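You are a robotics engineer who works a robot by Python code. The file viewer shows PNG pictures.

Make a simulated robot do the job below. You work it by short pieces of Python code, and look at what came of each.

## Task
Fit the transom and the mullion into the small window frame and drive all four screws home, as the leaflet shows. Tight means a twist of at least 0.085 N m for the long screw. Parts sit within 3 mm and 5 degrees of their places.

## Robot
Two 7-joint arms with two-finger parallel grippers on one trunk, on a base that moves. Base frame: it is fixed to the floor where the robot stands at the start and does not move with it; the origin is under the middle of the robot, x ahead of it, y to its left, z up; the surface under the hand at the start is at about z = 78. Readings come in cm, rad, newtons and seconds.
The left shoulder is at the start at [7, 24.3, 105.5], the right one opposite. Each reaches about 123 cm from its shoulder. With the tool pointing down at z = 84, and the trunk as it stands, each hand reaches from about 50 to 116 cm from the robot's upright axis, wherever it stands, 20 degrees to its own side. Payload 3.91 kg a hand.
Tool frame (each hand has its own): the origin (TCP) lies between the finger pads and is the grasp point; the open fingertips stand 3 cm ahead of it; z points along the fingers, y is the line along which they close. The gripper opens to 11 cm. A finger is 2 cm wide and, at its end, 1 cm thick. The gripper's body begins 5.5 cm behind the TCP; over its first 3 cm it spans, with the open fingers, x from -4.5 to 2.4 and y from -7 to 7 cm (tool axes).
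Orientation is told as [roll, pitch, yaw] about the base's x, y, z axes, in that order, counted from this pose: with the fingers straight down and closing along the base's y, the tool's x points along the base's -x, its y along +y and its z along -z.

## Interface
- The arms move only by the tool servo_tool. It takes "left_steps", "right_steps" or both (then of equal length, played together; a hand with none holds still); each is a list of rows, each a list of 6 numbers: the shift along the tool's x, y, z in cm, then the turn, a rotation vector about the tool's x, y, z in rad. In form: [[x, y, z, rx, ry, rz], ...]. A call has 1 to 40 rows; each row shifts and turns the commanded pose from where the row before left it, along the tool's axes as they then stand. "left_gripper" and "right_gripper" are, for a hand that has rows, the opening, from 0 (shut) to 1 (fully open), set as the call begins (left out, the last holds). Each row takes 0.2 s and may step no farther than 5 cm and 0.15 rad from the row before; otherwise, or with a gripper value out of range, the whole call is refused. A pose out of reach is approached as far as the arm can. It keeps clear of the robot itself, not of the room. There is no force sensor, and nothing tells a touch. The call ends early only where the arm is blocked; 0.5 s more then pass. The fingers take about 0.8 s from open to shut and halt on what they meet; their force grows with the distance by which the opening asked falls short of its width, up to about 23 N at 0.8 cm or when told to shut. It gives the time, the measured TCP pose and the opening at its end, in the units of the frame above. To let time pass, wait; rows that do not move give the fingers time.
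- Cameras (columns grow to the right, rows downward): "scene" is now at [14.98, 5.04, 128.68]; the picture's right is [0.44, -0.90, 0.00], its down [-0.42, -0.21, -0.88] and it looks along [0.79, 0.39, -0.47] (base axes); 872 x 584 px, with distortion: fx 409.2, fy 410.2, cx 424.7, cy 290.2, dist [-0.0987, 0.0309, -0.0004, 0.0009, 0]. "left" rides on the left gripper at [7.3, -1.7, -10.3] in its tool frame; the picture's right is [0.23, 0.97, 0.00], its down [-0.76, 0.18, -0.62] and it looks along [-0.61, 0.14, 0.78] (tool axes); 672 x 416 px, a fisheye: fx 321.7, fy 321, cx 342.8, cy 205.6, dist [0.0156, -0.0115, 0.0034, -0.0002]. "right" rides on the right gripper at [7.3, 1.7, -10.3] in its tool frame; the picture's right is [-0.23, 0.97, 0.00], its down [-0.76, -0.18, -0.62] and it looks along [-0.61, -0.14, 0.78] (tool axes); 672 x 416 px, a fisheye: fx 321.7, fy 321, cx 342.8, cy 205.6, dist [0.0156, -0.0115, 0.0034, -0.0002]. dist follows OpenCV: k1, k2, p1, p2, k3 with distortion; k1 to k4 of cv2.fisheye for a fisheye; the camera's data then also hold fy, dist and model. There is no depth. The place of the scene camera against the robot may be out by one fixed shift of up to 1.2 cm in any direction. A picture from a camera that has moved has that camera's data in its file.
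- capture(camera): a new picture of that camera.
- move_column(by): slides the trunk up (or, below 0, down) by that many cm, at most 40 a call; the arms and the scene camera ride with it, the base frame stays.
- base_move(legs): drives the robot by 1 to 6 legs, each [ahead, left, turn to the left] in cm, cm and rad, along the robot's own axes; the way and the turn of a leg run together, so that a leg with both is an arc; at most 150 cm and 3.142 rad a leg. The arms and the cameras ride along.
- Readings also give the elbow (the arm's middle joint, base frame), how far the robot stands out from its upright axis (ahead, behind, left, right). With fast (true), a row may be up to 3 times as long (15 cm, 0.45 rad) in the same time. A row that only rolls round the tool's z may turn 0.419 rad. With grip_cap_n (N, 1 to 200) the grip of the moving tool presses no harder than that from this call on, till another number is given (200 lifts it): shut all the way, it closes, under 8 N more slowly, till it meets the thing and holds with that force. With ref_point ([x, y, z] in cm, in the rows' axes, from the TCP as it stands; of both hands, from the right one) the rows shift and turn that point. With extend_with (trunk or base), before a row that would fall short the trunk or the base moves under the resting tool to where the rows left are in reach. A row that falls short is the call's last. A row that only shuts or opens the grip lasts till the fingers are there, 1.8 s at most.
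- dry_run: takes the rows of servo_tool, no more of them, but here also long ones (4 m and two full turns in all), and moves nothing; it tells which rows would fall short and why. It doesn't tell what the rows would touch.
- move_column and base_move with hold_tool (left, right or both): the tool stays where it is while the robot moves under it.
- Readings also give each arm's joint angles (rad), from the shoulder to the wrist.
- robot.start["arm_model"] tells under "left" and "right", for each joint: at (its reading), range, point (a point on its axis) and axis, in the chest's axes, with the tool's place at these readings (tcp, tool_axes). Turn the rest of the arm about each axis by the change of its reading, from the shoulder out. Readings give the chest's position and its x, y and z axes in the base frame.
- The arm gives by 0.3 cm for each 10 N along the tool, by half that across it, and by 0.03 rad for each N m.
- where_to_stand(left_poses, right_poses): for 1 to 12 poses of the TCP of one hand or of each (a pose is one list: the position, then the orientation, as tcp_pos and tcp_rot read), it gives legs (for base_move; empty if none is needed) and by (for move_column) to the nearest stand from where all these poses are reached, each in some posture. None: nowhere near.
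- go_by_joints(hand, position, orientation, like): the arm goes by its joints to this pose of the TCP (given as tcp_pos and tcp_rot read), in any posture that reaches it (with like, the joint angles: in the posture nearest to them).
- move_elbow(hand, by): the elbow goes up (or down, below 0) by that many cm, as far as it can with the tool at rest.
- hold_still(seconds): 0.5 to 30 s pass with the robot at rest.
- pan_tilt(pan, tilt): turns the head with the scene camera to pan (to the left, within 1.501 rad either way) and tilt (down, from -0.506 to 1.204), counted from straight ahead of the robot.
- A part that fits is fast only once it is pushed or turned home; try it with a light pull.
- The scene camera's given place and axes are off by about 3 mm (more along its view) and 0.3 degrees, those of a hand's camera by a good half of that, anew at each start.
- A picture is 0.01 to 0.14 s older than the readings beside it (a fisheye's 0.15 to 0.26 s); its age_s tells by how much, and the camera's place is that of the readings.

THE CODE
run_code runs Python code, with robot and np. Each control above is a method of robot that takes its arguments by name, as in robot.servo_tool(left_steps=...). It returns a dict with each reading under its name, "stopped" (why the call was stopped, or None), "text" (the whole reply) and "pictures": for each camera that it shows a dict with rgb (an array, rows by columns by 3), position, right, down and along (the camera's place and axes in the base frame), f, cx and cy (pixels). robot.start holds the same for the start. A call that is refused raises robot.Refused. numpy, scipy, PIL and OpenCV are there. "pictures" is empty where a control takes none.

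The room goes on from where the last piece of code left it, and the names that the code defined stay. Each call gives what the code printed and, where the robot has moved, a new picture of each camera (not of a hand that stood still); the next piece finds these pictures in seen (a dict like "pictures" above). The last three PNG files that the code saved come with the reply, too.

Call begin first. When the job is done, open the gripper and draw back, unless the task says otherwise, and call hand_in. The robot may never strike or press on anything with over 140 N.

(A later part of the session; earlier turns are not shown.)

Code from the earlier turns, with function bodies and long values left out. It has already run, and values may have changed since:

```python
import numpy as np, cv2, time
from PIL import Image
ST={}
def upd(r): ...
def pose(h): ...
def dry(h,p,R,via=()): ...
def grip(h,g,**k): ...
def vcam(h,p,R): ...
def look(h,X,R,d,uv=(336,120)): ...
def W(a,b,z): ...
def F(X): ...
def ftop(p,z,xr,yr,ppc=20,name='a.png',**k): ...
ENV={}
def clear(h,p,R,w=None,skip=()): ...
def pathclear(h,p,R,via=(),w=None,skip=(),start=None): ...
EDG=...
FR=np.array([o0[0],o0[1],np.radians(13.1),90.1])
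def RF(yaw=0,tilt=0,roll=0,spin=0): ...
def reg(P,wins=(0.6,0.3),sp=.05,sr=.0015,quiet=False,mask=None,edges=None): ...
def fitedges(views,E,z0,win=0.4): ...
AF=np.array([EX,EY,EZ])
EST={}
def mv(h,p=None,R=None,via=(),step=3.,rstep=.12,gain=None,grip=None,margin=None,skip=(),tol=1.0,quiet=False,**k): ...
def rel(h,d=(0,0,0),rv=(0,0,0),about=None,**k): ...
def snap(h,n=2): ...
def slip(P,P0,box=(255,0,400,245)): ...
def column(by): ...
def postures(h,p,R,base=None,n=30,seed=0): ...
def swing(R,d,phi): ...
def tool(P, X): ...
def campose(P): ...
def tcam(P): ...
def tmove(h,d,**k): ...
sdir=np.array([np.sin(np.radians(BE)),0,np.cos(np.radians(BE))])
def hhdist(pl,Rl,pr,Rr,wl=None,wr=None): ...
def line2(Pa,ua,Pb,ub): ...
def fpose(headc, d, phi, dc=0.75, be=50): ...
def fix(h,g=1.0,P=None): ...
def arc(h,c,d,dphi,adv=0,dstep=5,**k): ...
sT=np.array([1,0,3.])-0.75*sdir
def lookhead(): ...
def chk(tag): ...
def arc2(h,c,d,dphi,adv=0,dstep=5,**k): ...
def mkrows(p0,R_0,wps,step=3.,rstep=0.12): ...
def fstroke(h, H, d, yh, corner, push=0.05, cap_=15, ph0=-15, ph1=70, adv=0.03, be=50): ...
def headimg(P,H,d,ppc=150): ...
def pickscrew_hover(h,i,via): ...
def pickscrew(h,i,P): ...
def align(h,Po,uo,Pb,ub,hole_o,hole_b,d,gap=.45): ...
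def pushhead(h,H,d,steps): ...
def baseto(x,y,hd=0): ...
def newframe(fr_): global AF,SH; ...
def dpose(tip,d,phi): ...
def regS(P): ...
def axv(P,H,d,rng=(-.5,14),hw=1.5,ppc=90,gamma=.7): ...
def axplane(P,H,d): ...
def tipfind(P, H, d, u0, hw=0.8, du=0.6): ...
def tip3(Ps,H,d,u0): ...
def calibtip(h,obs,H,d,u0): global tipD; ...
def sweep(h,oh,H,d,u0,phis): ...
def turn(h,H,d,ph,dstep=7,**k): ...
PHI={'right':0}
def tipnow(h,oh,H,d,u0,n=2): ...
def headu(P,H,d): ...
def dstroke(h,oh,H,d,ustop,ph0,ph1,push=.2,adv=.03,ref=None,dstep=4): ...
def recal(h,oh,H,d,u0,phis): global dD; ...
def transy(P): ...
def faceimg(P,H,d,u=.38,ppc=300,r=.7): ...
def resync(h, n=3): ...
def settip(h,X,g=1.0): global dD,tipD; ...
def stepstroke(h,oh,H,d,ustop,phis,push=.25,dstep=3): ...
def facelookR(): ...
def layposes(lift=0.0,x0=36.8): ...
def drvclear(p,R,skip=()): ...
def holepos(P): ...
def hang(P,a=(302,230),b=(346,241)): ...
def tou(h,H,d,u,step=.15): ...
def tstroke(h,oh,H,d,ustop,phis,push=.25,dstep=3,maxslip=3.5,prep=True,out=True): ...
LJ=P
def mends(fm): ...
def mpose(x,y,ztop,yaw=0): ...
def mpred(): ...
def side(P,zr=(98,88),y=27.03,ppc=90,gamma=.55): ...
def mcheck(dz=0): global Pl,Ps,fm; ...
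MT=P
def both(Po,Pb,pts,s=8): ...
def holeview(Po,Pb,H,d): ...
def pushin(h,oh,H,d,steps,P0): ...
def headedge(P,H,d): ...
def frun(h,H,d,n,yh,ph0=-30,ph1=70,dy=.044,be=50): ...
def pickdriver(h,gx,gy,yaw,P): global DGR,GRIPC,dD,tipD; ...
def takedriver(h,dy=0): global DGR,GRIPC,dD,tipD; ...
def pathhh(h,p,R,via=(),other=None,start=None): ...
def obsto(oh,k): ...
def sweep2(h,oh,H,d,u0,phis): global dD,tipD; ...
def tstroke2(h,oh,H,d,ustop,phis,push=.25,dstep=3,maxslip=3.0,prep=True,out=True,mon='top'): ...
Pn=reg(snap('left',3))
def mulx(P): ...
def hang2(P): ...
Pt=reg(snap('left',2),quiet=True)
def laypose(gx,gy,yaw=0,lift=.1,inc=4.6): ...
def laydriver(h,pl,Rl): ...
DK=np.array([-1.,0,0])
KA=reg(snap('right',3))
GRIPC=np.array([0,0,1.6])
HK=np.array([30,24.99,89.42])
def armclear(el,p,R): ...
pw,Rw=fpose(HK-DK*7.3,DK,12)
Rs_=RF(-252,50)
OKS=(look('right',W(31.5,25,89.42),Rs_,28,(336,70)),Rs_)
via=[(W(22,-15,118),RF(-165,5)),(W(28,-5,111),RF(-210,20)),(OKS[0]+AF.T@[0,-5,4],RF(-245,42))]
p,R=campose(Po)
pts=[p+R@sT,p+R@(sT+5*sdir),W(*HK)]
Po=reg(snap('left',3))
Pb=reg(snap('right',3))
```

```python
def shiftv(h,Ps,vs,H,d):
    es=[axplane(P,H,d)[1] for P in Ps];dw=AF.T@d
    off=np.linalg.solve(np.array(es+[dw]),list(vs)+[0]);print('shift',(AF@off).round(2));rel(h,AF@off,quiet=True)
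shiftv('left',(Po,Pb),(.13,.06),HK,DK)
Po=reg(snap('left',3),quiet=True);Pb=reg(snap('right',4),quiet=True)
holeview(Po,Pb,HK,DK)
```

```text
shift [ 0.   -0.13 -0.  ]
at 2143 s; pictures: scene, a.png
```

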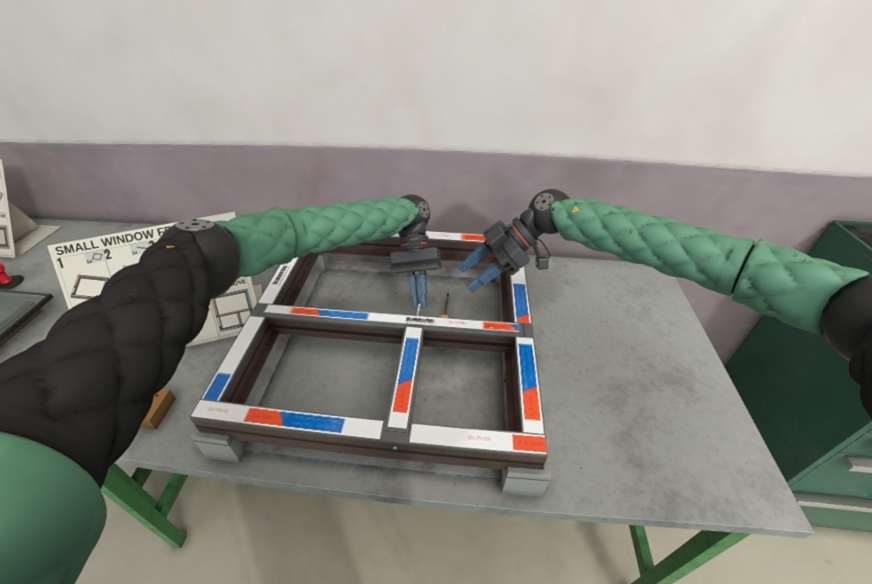

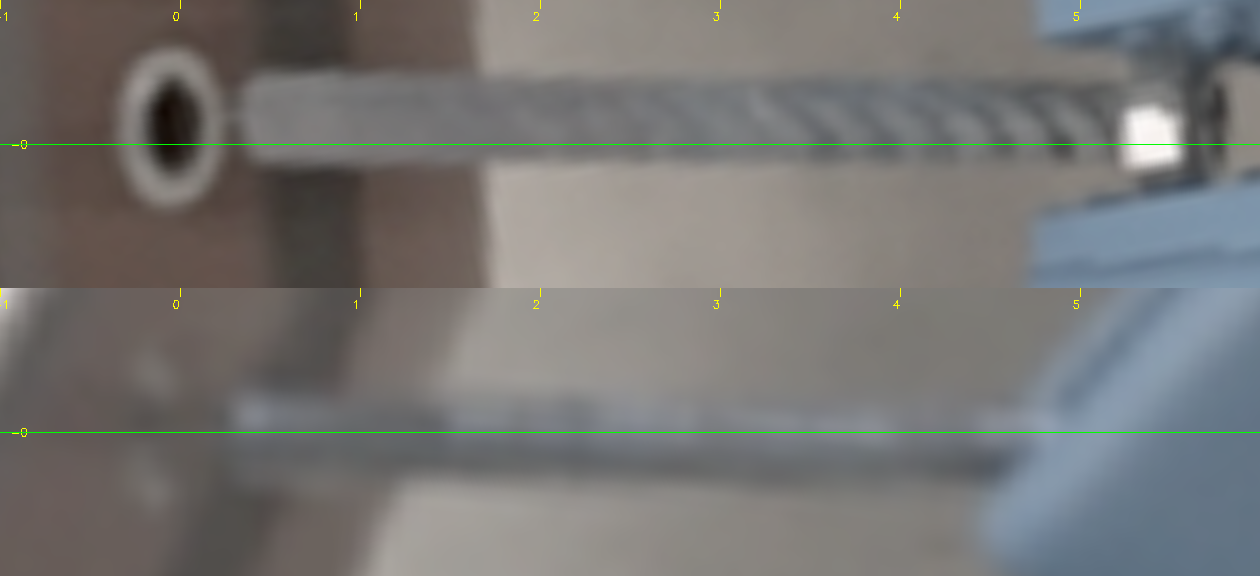

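```python
def pushin(h,oh,H,d,steps,P0):
    ims=[]
    for s in steps:
        rel(h,d*s,step=.25,quiet=True)
        Po=reg(snap(h,2),quiet=True);p,R=campose(Po);c=F(p+R@[1,0,3])-H;a=F(EST[h][0]+EST[h][1]@[1,0,3])-H
        sl=slip(Po,P0,[(337,146)] if h=='right' else [(344,149)])[0]
        print('corner',c.round(2),'aim',a.round(2),'slip',sl,'w',ST[h+'_grip_width'])
        ims.append(axv(Po,H,d,(-1,6),.7,130,.7))
        if np.abs(sl).max()>2.5: print('slid');break
    Image.fromarray(np.vstack(ims)).save('a.png')
shiftv('left',(Po,Pb),(.035,0),HK,DK)
pushin('left','right',HK,DK,(.8,1.3,1.3,.7),Po)
```

```text
shift [ 0.   -0.03  0.02]
corner [ 3.73 -0.11 -0.29] aim [ 3.83  0.02 -0.4 ] slip [-0.    0.01] w 0.82
corner [ 2.31 -0.   -0.29] aim [ 2.53  0.02 -0.4 ] slip [-0.01  0.03] w 0.82
corner [ 1.06  0.12 -0.33] aim [ 1.23  0.02 -0.4 ] slip [-0.03  0.06] w 0.82
corner [ 0.51  0.06 -0.27] aim [ 0.53  0.02 -0.4 ] slip [-0.01  0.07] w 0.82
at 2151 s; pictures: scene, left, a.png
```

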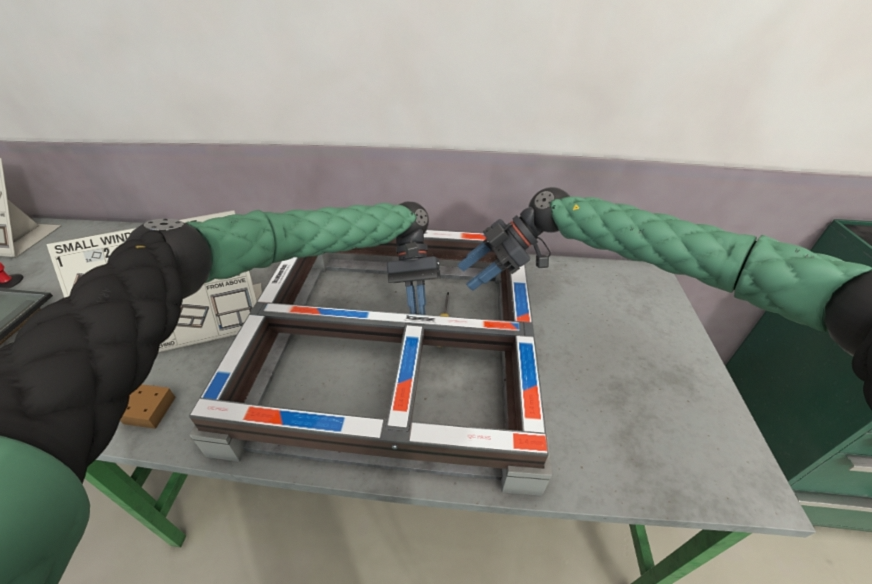

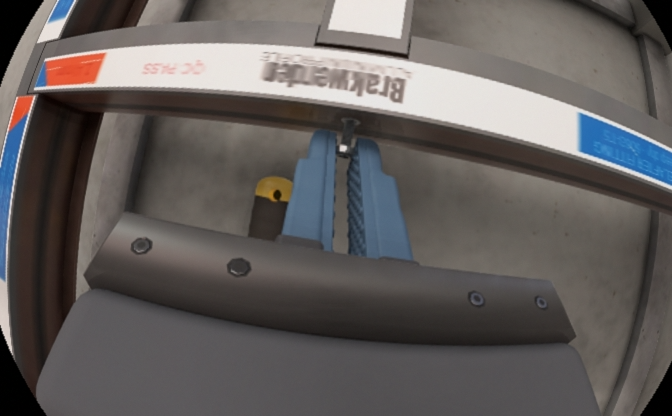

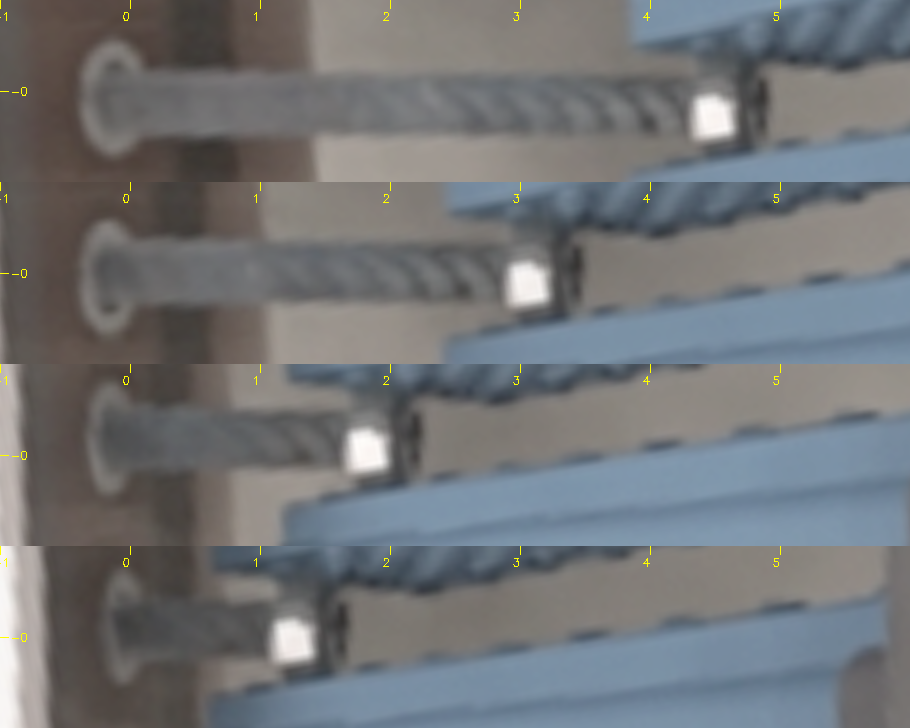

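```python
pushin('left','right',HK,DK,(.22,.16),Po)
grip('left',.16);rel('left',-DK*1.6,step=.4,quiet=True)
E2={'tb':[0,29.8,[(11,19.7),(28.2,34.8),(53.6,58.4)],-1],'tf':[0,27.36,[(11,19.7),(28.2,34.8),(53.6,58.4)],1],
    't2':[1,35.5,[(27.9,29.3)],-1],'t3':[1,10.5,[(27.9,29.3)],1],
    'ml':[1,26.63,[(23.6,26.1)],-1],'mr':[1,23.43,[(23.6,26.1)],1],'me':[0,26.38,[(23.9,26.1)],-1]}
Ps=regS(snap('scene',4))
x=fitedges([MT,KA,Pn,Pt,LJ,Ps],E2,FR[3]);x=fitedges([KA,Pn,Pt,Ps],E2,FR[3])
```

```text
corner [ 0.22 -0.04 -0.4 ] aim [ 0.31  0.02 -0.4 ] slip [0.   0.07] w 0.82
corner [ 0.05  0.09 -0.28] aim [ 0.15  0.02 -0.4 ] slip [0.01 0.07] w 0.82
left width 1.83
z 91.02263790306378 yaw -0.017642954823643912 {'tb': np.float64(29.83), 'tf': np.float64(27.38), 't2': np.float64(35.45), 't3': np.float64(10.49), 'ml': np.float64(26.67), 'mr': np.float64(23.41), 'me': np.float64(26.37)} med 0.08476789747593462 Counter({'tb': 45, 'tf': 45, 'ml': 9, 'mr': 9, 'me': 9, 't2': 6, 't3': 3})
z 91.02795688614012 yaw -0.026080076792277862 {'tb': np.float64(29.83), 'tf': np.float64(27.38), 't2': np.float64(35.45), 't3': np.float64(10.49), 'ml': np.float64(26.63), 'mr': np.float64(23.39), 'me': np.float64(26.29)} med 0.06884518223402893 Counter({'tb': 36, 'tf': 36, 't2': 6, 'ml': 6, 'mr': 6, 'me': 6, 't3': 3})
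at 2155 s; pictures: scene, left, a.png
```

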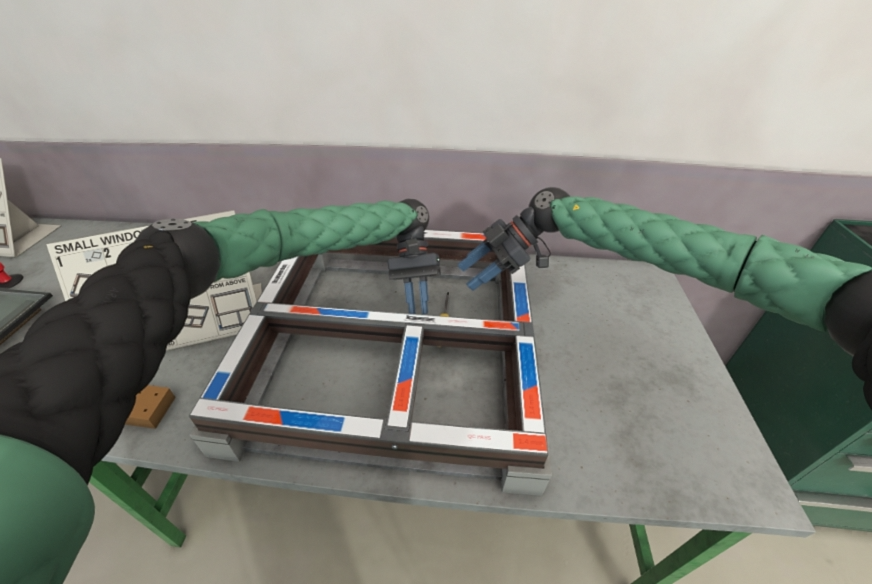

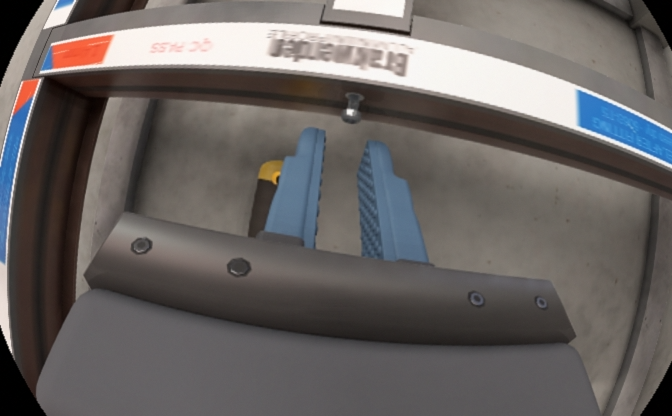

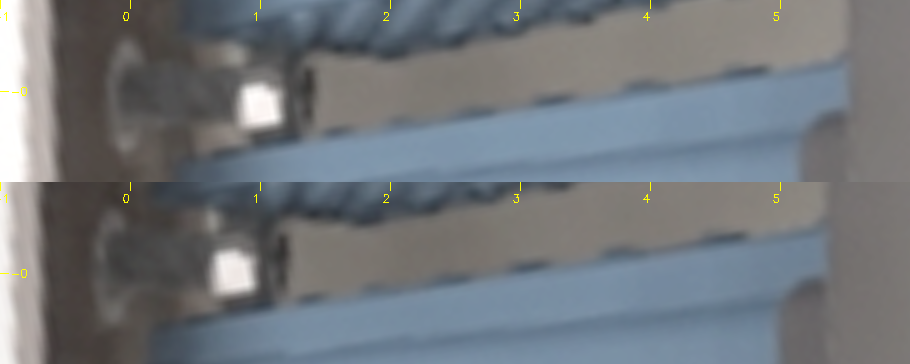

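```python
for k,v in dict(tb=29.83,tf=27.38,t2=35.45,t3=10.49,ml=26.64,mr=23.40,me=26.31).items(): E2[k][1]=v
EDG.update(E2)
P,e,er=fix('left',1.0,reg(snap('left',3)));print(e,er)
ims=[headimg(P,HK,DK)]
grip('left',0.0,grip_cap_n=8)
p,R=fpose(HK-DK*1.6,DK,12,0.0);mv('left',p,R,gain=0,quiet=True,step=.4)
pushhead('left',HK,DK,(0,.3,.2,.15,.1,.1,.08))
Image.fromarray(np.vstack([np.hstack(ims[:4]),np.hstack(ims[4:8])])).save('b.png')
```

```text
reg n 39 med 0.08 shift F [ 0.13 -0.07 -0.1 ] turn [ 0.04  0.05 -0.06]
[0.03 0.02 0.01] [-0.05  0.46  0.13]
left width 0.0
39 corner [ 1.61 -0.06 -0.04] aim [1.6 0.  0. ]
40 corner [ 1.3  -0.03  0.04] aim [1.3 0.  0. ]
40 corner [1.07 0.   0.04] aim [1.1 0.  0. ]
41 corner [ 0.97 -0.03  0.05] aim [0.95 0.   0.  ]
40 corner [0.96 0.01 0.01] aim [0.85 0.   0.  ]
40 corner [0.94 0.01 0.01] aim [0.75 0.   0.  ]
40 corner [ 0.92  0.01 -0.  ] aim [0.67 0.   0.  ]
at 2166 s; pictures: scene, left, b.png
```

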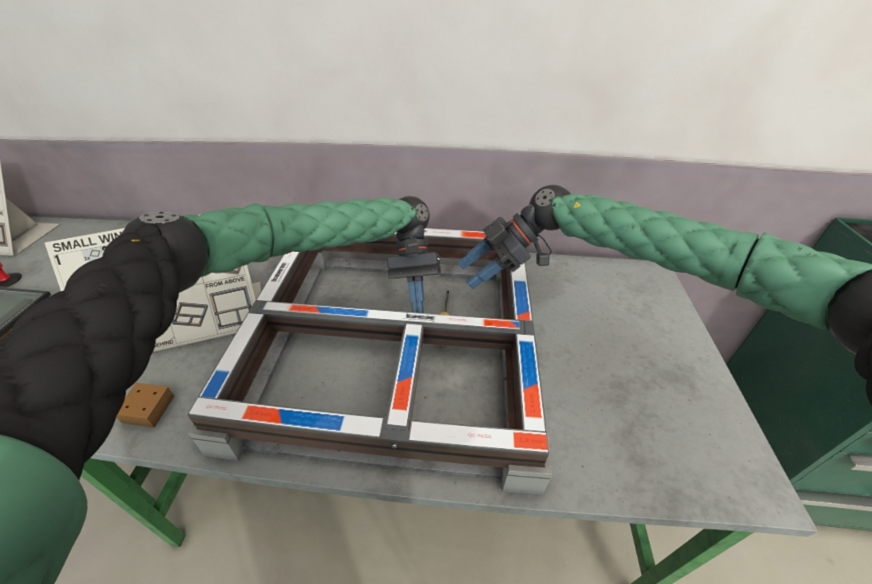

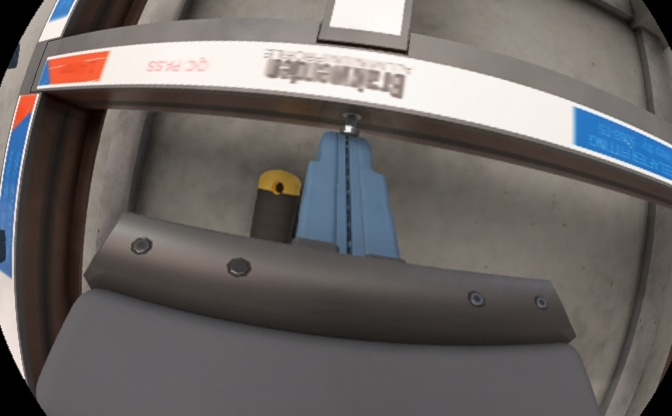

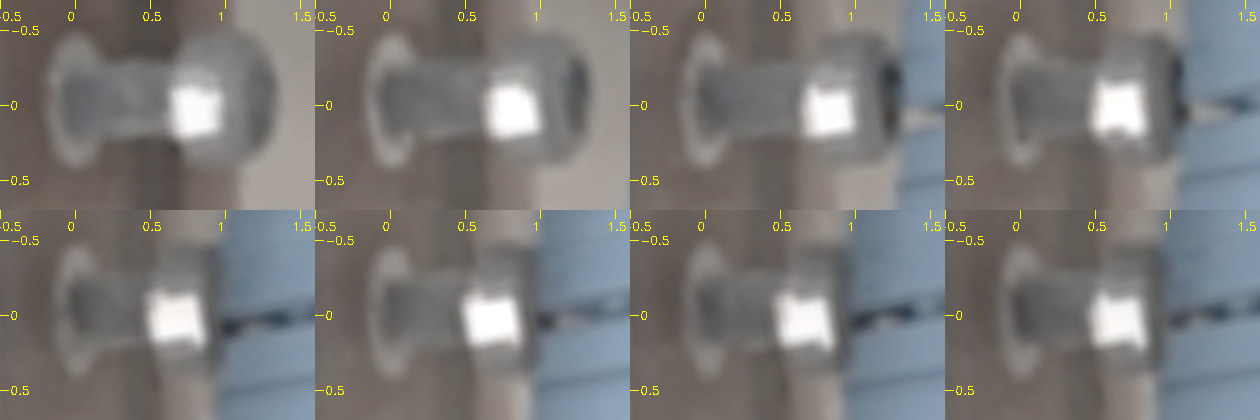

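```python
rel('left',-DK*.8,step=.3,quiet=True);grip('left',.16)
rel('right',(0,-14,6),step=2,margin=3)
mv('left',*fpose(HK-DK*1.2,DK,12,.6),gain=0,quiet=True,step=.4)
ph=12
def ac(h): return armclear(F(ST[h+'_elbow']),*pose(h))
for t in(25,38,50,35,15,0,-10,-18):
    try:
        e,er=arc('left',W(*HK),DK,t-ph,dstep=5,quiet=True)
    except RuntimeError as x: print(x);break
    ph=t;print(t,e.round(2),er.round(2),F(ST['left_elbow']).round(0),ac('left'),np.round(ST['left_joint angles'],2),ST['chest position'][2])
    if ac('left')[0]<5: break
```

```text
left width 1.79
right aim [ 34.83  -1.   106.74] err [-0.06  0.01 -0.12] [0.01 0.1  0.11] w 5.56 q [ 1.4   0.78 -1.52  1.48 -0.84  1.22  1.76]
25 [-0.07 -0.06  0.07] [ 0.26 -0.51 -0.3 ] [  5.  60. 118.] (np.float64(12.1), 'trans') [ 1.32  0.46 -1.63  1.15  2.15 -1.66  0.48] 131.02
38 [-0.2  -0.04  0.05] [ 0.15 -0.28 -0.33] [  4.  62. 116.] (np.float64(9.9), 'trans') [ 1.25  0.49 -1.54  1.14  2.22 -1.64  0.33] 131.01
50 [-0.08 -0.07  0.13] [ 0.06 -0.44 -0.28] [  3.  62. 113.] (np.float64(7.6), 'trans') [ 1.19  0.5  -1.48  1.11  2.32 -1.64  0.18] 130.79
35 [-0.12 -0.07  0.16] [-0.18 -0.33 -0.29] [  4.  62. 116.] (np.float64(10.5), 'trans') [ 1.27  0.48 -1.58  1.14  2.22 -1.64  0.36] 130.79
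15 [-0.1  -0.18  0.16] [ 0.11 -0.43 -0.28] [  6.  59. 120.] (np.float64(13.3), 'trans') [ 1.37  0.43 -1.7   1.16  2.1  -1.69  0.59] 130.64
0 [-0.06 -0.03  0.13] [-0.09 -0.47 -0.27] [  8.  56. 122.] (np.float64(14.3), 'trans') [ 1.42  0.37 -1.78  1.14  2.02 -1.76  0.75] 130.65
-10 [-0.13 -0.08  0.2 ] [-0.06 -0.61 -0.03] [  9.  53. 124.] (np.float64(14.5), 'trans') [ 1.45  0.33 -1.86  1.13  1.98 -1.82  0.85] 130.6
-18 [0.02 0.03 0.01] [ 0.24 -0.57 -0.04] [  9.  52. 124.] (np.float64(14.0), 'trans') [ 1.46  0.28 -1.9   1.1   1.95 -1.87  0.92] 130.6
at 2179 s; pictures: scene, right, left
```

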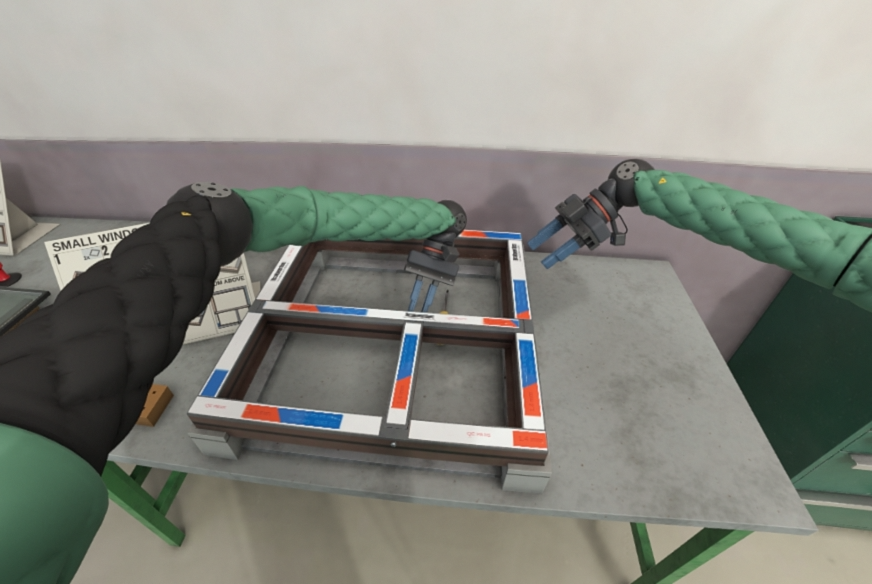

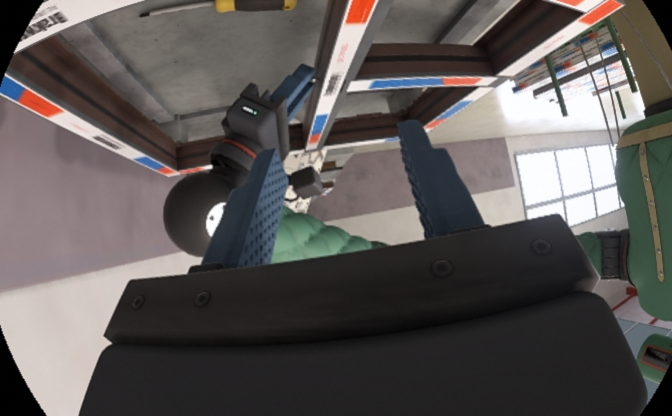

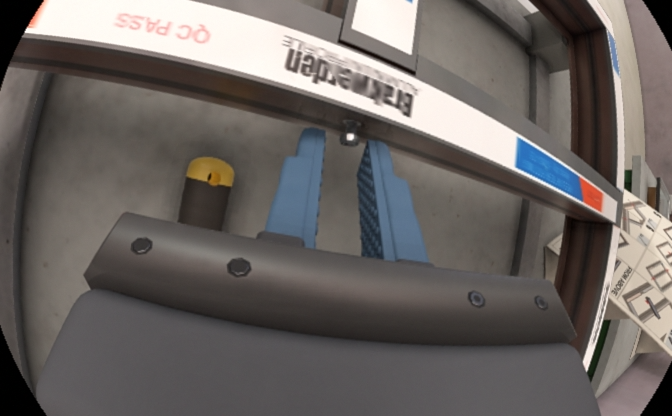

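```python
def frun(h,H,d,n,yh,ph0=-30,ph1=70,dy=.044,be=50,zmin=120):
    ims=[]
    for i in range(n):
        if ST[h+'_elbow'][2]<zmin: print('elbow low',F(ST[h+'_elbow']));break
        P=fstroke(h,H,d,max(yh,.2),float(np.clip(yh-.5,.1,.25)),push=(.08 if yh>.75 else .05) if yh>.5 else 0.0,cap_=15,ph0=ph0,ph1=ph1,adv=.03 if yh>.25 else 0,be=be);ims.append(headimg(P,H,d));yh-=dy
    P=reg(snap(h,2),quiet=True);ims.append(headimg(P,H,d))
    while len(ims)%4: ims.append(ims[0]*0)
    Image.fromarray(np.vstack([np.hstack(ims[i:i+4]) for i in range(0,len(ims),4)])).save('b.png');print(F(ST[h+'_elbow']),ST['chest position'][2],np.round(ST[h+'_joint angles'],2));return yh
yh=frun('left',HK,DK,5,.85,-18,54,.032);print(yh)
```

```text
stroke fix [ 0.05 -0.08  0.11] w 0.83 0.82 end [ 0.03 -0.05 -0.01] [ 0.17 -0.22 -0.37]
stroke fix [-0.07 -0.05  0.02] w 0.82 0.82 end [ 0.02  0.02 -0.05] [ 0.2   0.11 -0.13]
stroke fix [ 0.02 -0.02 -0.01] w 0.83 0.82 end [-0.01 -0.02  0.01] [ 0.11 -0.31 -0.2 ]
stroke fix [ 0.02 -0.05 -0.01] w 0.84 0.82 end [-0.02  0.04 -0.07] [ 0.44  0.09 -0.28]
stroke fix [0.   0.11 0.04] w 0.8 0.79 end [-0.01  0.   -0.  ] [-0.02 -0.02 -0.26]
[  9.216  51.505 124.23 ] 130.85 [ 1.46  0.28 -1.91  1.09  1.97 -1.87  0.91]
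0.6899999999999998
at 2228 s; pictures: scene, b.png
```

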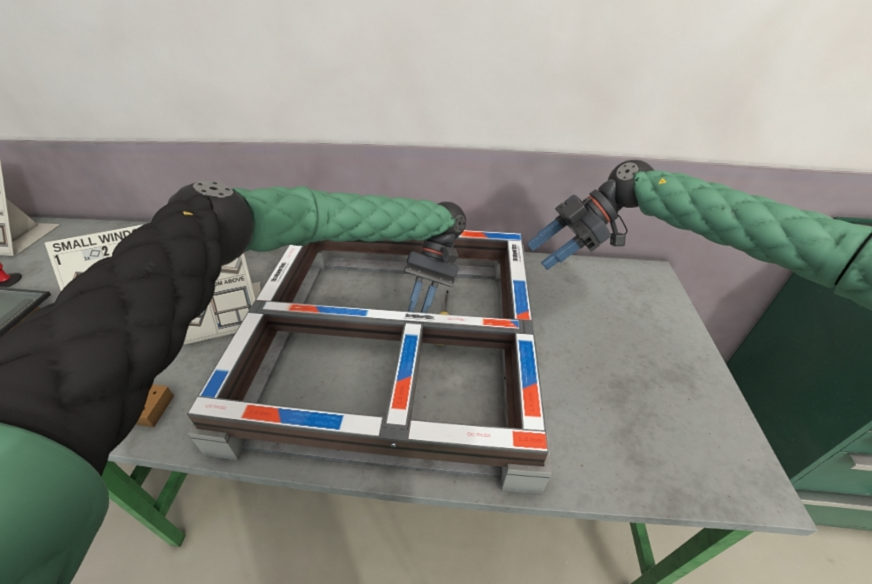

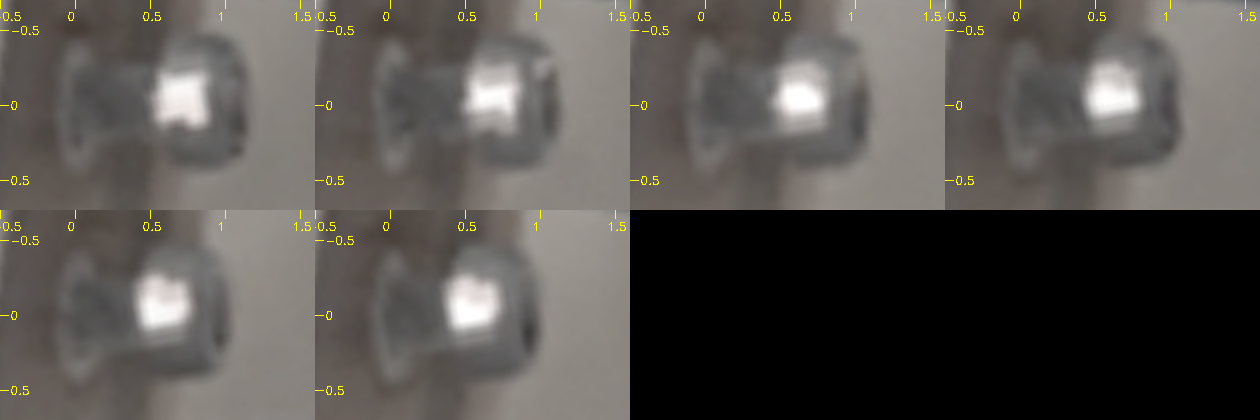

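```python
yh=frun('left',HK,DK,8,.69,-18,54,.032);print(yh)
```

```text
stroke fix [ 0.03  0.03 -0.05] w 0.81 0.81 end [-0.04 -0.06  0.01] [ 0.21 -0.25 -0.16]
stroke fix [-0.03  0.02  0.01] w 0.79 0.83 end [-0.04 -0.04 -0.04] [-0.15 -0.21 -0.2 ]
stroke fix [-0.01 -0.05  0.04] w 0.82 0.81 end [0.02 0.08 0.03] [ 0.16 -0.14  0.06]
stroke fix [-0.01 -0.01 -0.01] w 0.85 0.81 end [-0.02  0.09 -0.07] [ 0.11  0.17 -0.26]
stroke fix [0. 0. 0.] w 0.78 0.77 end [-0.08  0.1   0.01] [ 0.1  -0.03  0.16]
stroke fix [-0.01  0.01  0.02] w 0.82 0.79 end [-0.14 -0.05 -0.08] [-0.13 -0.08  0.16]
stroke fix [0.01 0.01 0.01] w 0.8 0.81 end [-0.11  0.    0.08] [ 0.03 -0.05 -0.22]
stroke fix [-0.01  0.07 -0.04] w 0.82 0.81 end [-0.15  0.03  0.15] [ 0.07 -0.64 -0.55]
[  9.452  51.46  124.44 ] 130.74 [ 1.47  0.28 -1.92  1.1   1.97 -1.86  0.91]
0.4339999999999997
at 2305 s; pictures: scene, b.png
```

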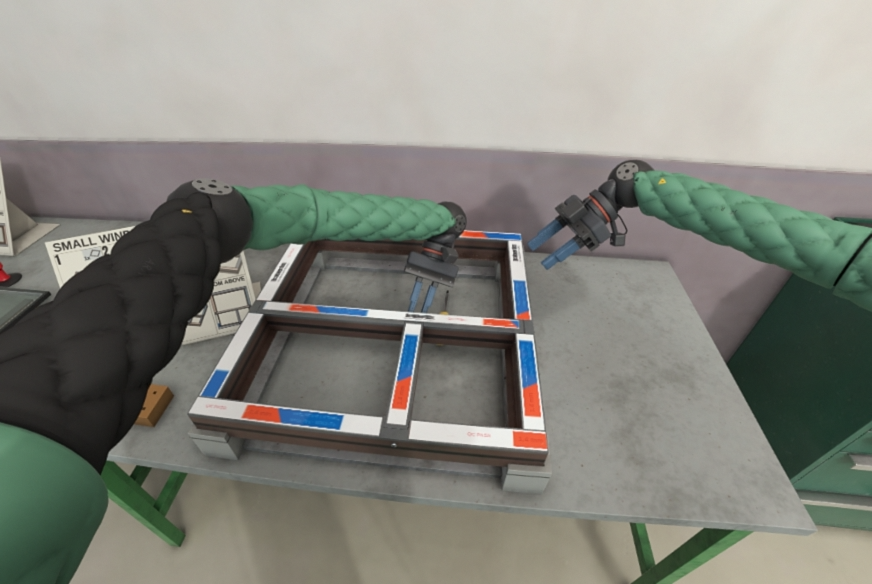

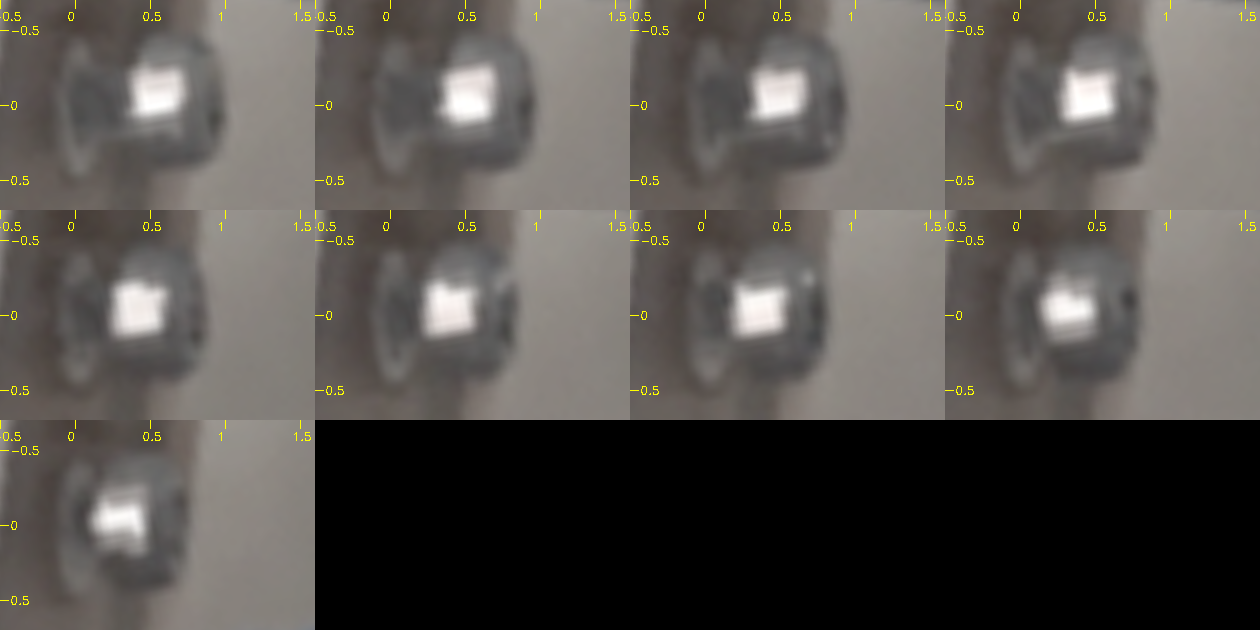

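```python
yh=frun('left',HK,DK,9,.434,-18,54,.032);print(yh)
```

```text
stroke fix [ 0.04 -0.01  0.03] w 0.82 0.82 end [-0.09  0.08 -0.02] [ 0.11 -0.11  0.19]
stroke fix [-0.01 -0.04  0.06] w 0.81 0.81 end [-0.16 -0.09 -0.01] [ 0.26 -0.27 -0.18]
stroke fix [-0.09  0.03 -0.05] w 0.83 0.82 end [-0.17 -0.07  0.02] [-0.05 -0.07  0.08]
stroke fix [ 0.01 -0.04 -0.02] w 0.8 0.79 end [-0.19  0.12 -0.03] [ 0.03 -0.05  0.01]
stroke fix [-0.09  0.08  0.03] w 0.79 0.8 end [-0.15 -0.08 -0.12] [-0.01  0.18 -0.16]
stroke fix [ 0.04 -0.01 -0.06] w 0.8 0.8 end [-0.02 -0.03  0.03] [ 0.28 -0.15  0.24]
stroke fix [0.01 0.01 0.05] w 0.85 0.84 end [-0.   -0.07  0.02] [ 0.45 -0.27 -0.25]
stroke fix [0.   0.   0.01] w 0.84 0.83 end [-0.11 -0.04  0.07] [ 0.22 -0.04 -0.23]
stroke fix [-0.    0.03 -0.03] w 0.8 0.79 end [-0.08 -0.03 -0.04] [-0.06  0.01 -0.01]
[  9.261  51.217 124.33 ] 130.45 [ 1.48  0.28 -1.94  1.11  1.99 -1.86  0.92]
0.1459999999999999
at 2388 s; pictures: scene, b.png
```

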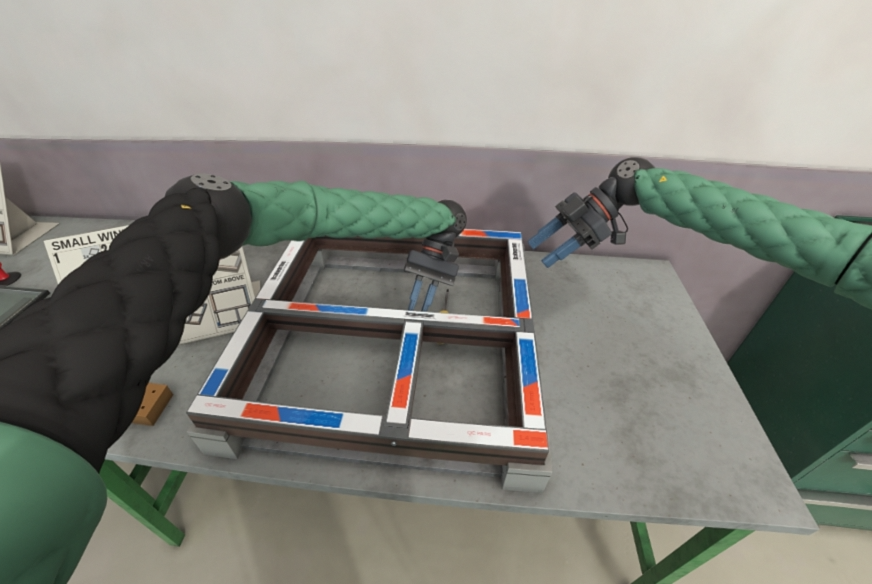

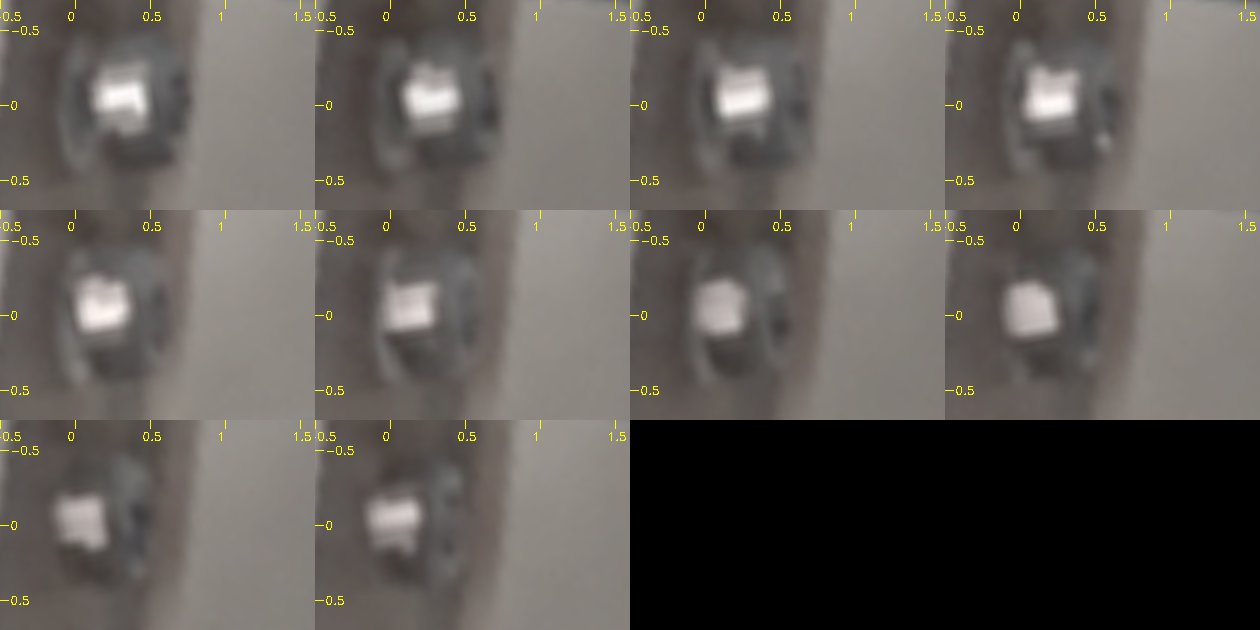

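```python
ENV['head']=(30,30.45,24.5,25.5,88.9,89.9);drvbox=ENV.pop('drv')
rel('right',(0,-12,5),step=2.5,margin=3)
rel('left',-DK*3,step=1,quiet=True);arc('left',W(*HK),DK,18,dstep=6,quiet=True)
mv('left',W(40,24,108),RF(0,-10),via=[(EST['left'][0]+[0,0,7],EST['left'][1])],margin=2,grip=.5,grip_cap_n=200)
via=[(W(41,23,108),RF(-45,-5)),(W(42,22,108),RF(-90,0)),(W(43,21,108),RF(-135,0)),(W(46,19.5,108),RF(-182,0))]
print(pathhh('left',W(46,19.5,96),RF(-182,0),via=via))
mv('left',W(46,19.5,96),RF(-182,0),via=via,margin=2,rstep=.13)
P=reg(snap('left',3));D4=P
ftop(P,79.6,(29,55),(14,25),36,'a.png',gamma=.8);print(F(ST['left_elbow']),ac('left'))
```

```text
right aim [ 34.83 -13.   111.74] err [-0.1  -0.03 -0.01] [0.03 0.03 0.2 ] w 5.56 q [ 1.44  0.9  -1.49  1.44 -0.79  1.38  1.69]
left aim [ 40.  24. 108.] err [-0.1  -0.11  0.06] [ 0.17 -0.26 -0.31] w 5.48 q [ 1.66  0.44 -1.78  1.34  1.81 -1.52  0.86]
(23.0, 'body', 'finger')
left aim [46.  19.5 96. ] err [ 0.01  0.01 -0.07] [0.07 0.28 0.03] w 5.48 q [ 1.5   0.32 -1.75  1.16  1.58 -1.35 -2.34]
reg n 11 med 0.03 shift F [ 0.15  0.03 -0.11] turn [ 0.17  0.03 -0.16]
[  9.048  53.588 126.89 ] (np.float64(22.2), 'trans')
at 2401 s; pictures: scene, right, left, a.png
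```

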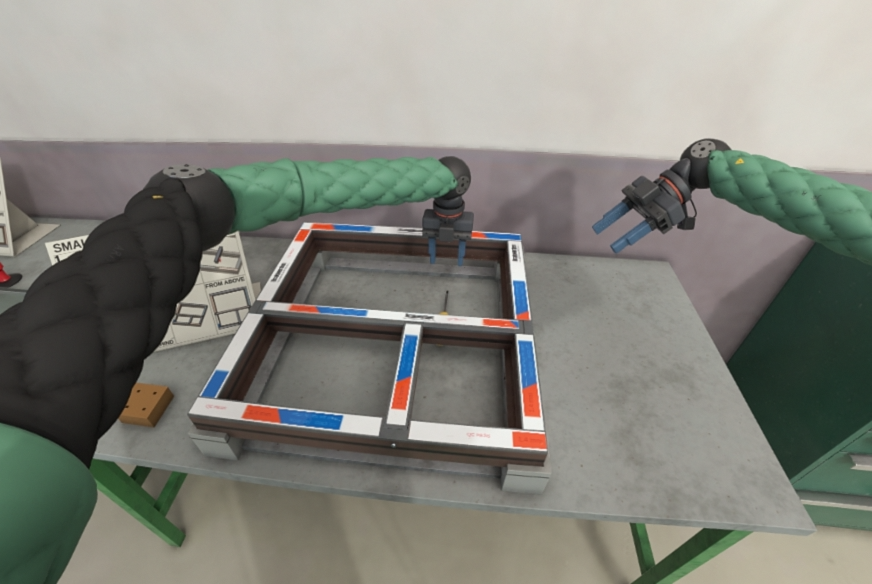

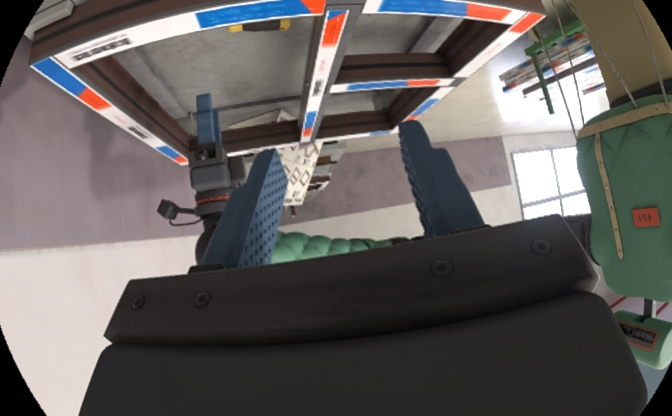

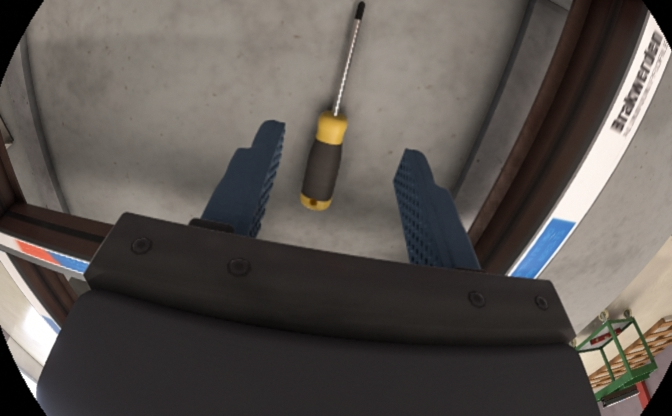

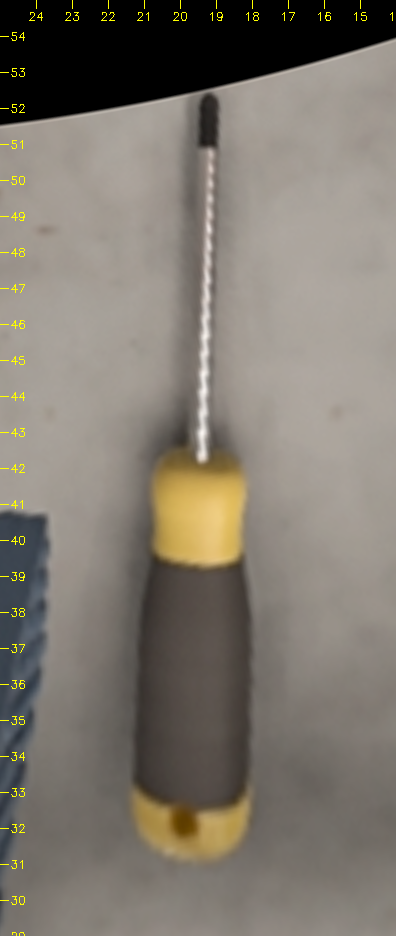

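```python
pickdriver('left',36.3,19.62,-1.5,P);print(F(ST['left_elbow']),ac('left'))
```

```text
[(2.3, 'body', 'trans'), (3.2, 'wrist', 'trans')]
left aim [36.44 19.62 86.14] err [ 0.    0.17 -0.13] [-0.29 -0.01 -0.1 ] w 5.48 q [ 1.4   0.4  -1.79  1.34  1.54 -1.3  -2.22]
grip point in tool [ 0.48 -0.03  6.66]
[  7.443  57.202 121.6  ] (np.float64(11.0), 'trans')
at 2404 s; pictures: scene, left, b.png
```

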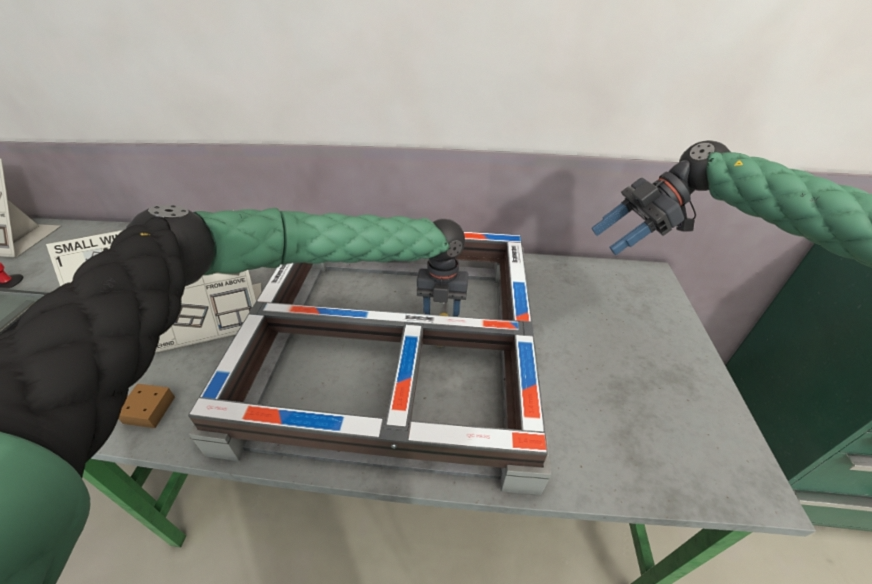

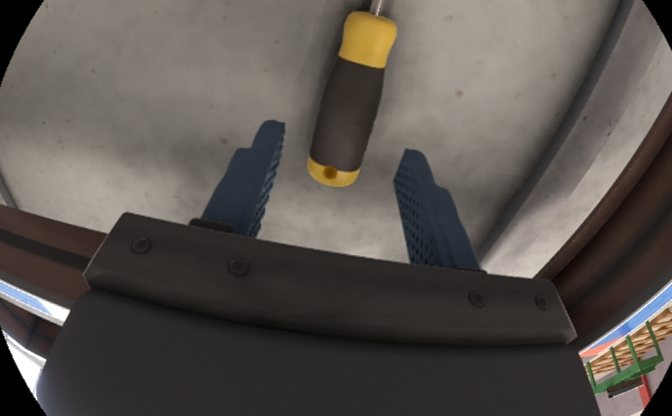

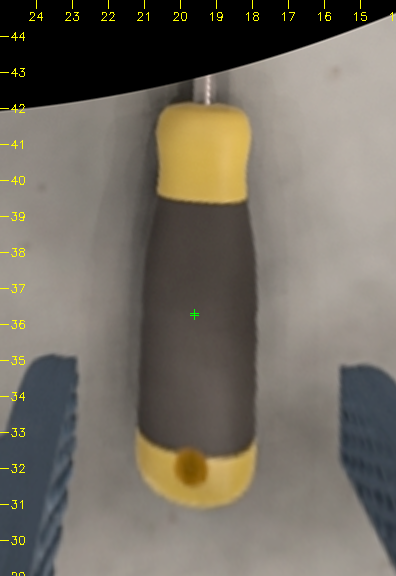

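```python
takedriver('left',-.1)
tipD=np.array([15.95,0.1,1.6]);v=tipD-GRIPC;dD=v/np.linalg.norm(v)
p1,R1=dpose(HK-DK*2.5,DK,0);p0=EST['left'][0];p2=p1+[0,0,18]
via=[(p0+(p2-p0)*(i/6),RF(-181.5+181.5*i/6,5-5*i/6)) for i in range(1,6)]
mv('left',p2,R1,via=via,margin=5,rstep=.13)
print(F(p1),clear('left',p1,R1)[:2],drvclear(p1,R1))
mv('left',p1,R1,margin=3,step=2);PHI['left']=0;print(F(ST['left_elbow']),ac('left'))
Rs_=RF(-268,50);OKS=(look('right',W(31.2,25,89.42),Rs_,26,(336,70)),Rs_)
Rt_=RF(-180,-12);OKT=(look('right',W(30.5,25,89.42),Rt_,22,(336,70)),Rt_)
MIDK=(W(23,17,103),RF(-230,15))
for o in(OKS,OKT): print(F(o[0]).round(1),F(vcam('right',*o)['position']).round(1),clear('right',*o)[0],[hhdist(*dpose(HK-DK*u,DK,ph),*o)[0][0] for u in(0,) for ph in(-45,-30,-15,0,15,30,55)])
print([pathhh('right',*OKT,via=[MIDK],start=OKS,other=dpose(HK-DK*1.4,DK,ph)) for ph in(-15,0,30)],pathclear('right',*OKT,via=[MIDK],start=OKS))
```

```text
left aim [36.44 19.52 81.24] err [-0.01  0.09 -0.04] [-0.29 -0.01 -0.1 ] w 5.48 q [ 1.36  0.37 -1.81  1.29  1.52 -1.25 -2.23]
left width 3.3
left width 3.3
left aim [ 37.94  19.52 111.24] err [-0.11  0.26  0.03] [-0.17  0.22 -0.11] w 3.3 q [ 1.64  0.44 -1.68  1.43  1.71 -1.54 -2.19]
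3.3
left aim [ 48.45  24.99 109.05] err [-0.05  0.09 -0.11] [-0.17 -0.18 -0.02] w 3.3 q [ 1.67  0.38 -1.8   1.16  1.73 -1.41  0.76]
[48.447 24.991 91.05 ] [(9.9, 'finger', 'table'), (10.6, 'body', 'far')] (np.float64(7.5), 'far2')
left aim [48.45 24.99 91.05] err [-0.11  0.18  0.09] [-0.17 -0.18 -0.02] w 3.3 q [ 1.49  0.34 -1.86  1.06  1.65 -1.24  0.73]
[  8.696  54.103 126.47 ] (np.float64(18.5), 'far')
[31.3 14.3 99.7] [ 30.    1.7 100.8] (5.9, 'finger', 'trans') [-0.9, -0.7, 1.6, 4.3, 7.2, 10.0, 13.3]
[26.3 25.  99.7] [ 31.2  23.3 111.3] (5.5, 'finger', 'trans') [8.6, 7.6, 5.5, 5.0, 5.5, 7.2, 8.3]
[(2.8, 'cam', 'finger'), (5.2, 'cam', 'finger'), (8.1, 'cam', 'cam')] (5.5, 'finger', 'trans')
at 2423 s; pictures: scene, left, a.png
```

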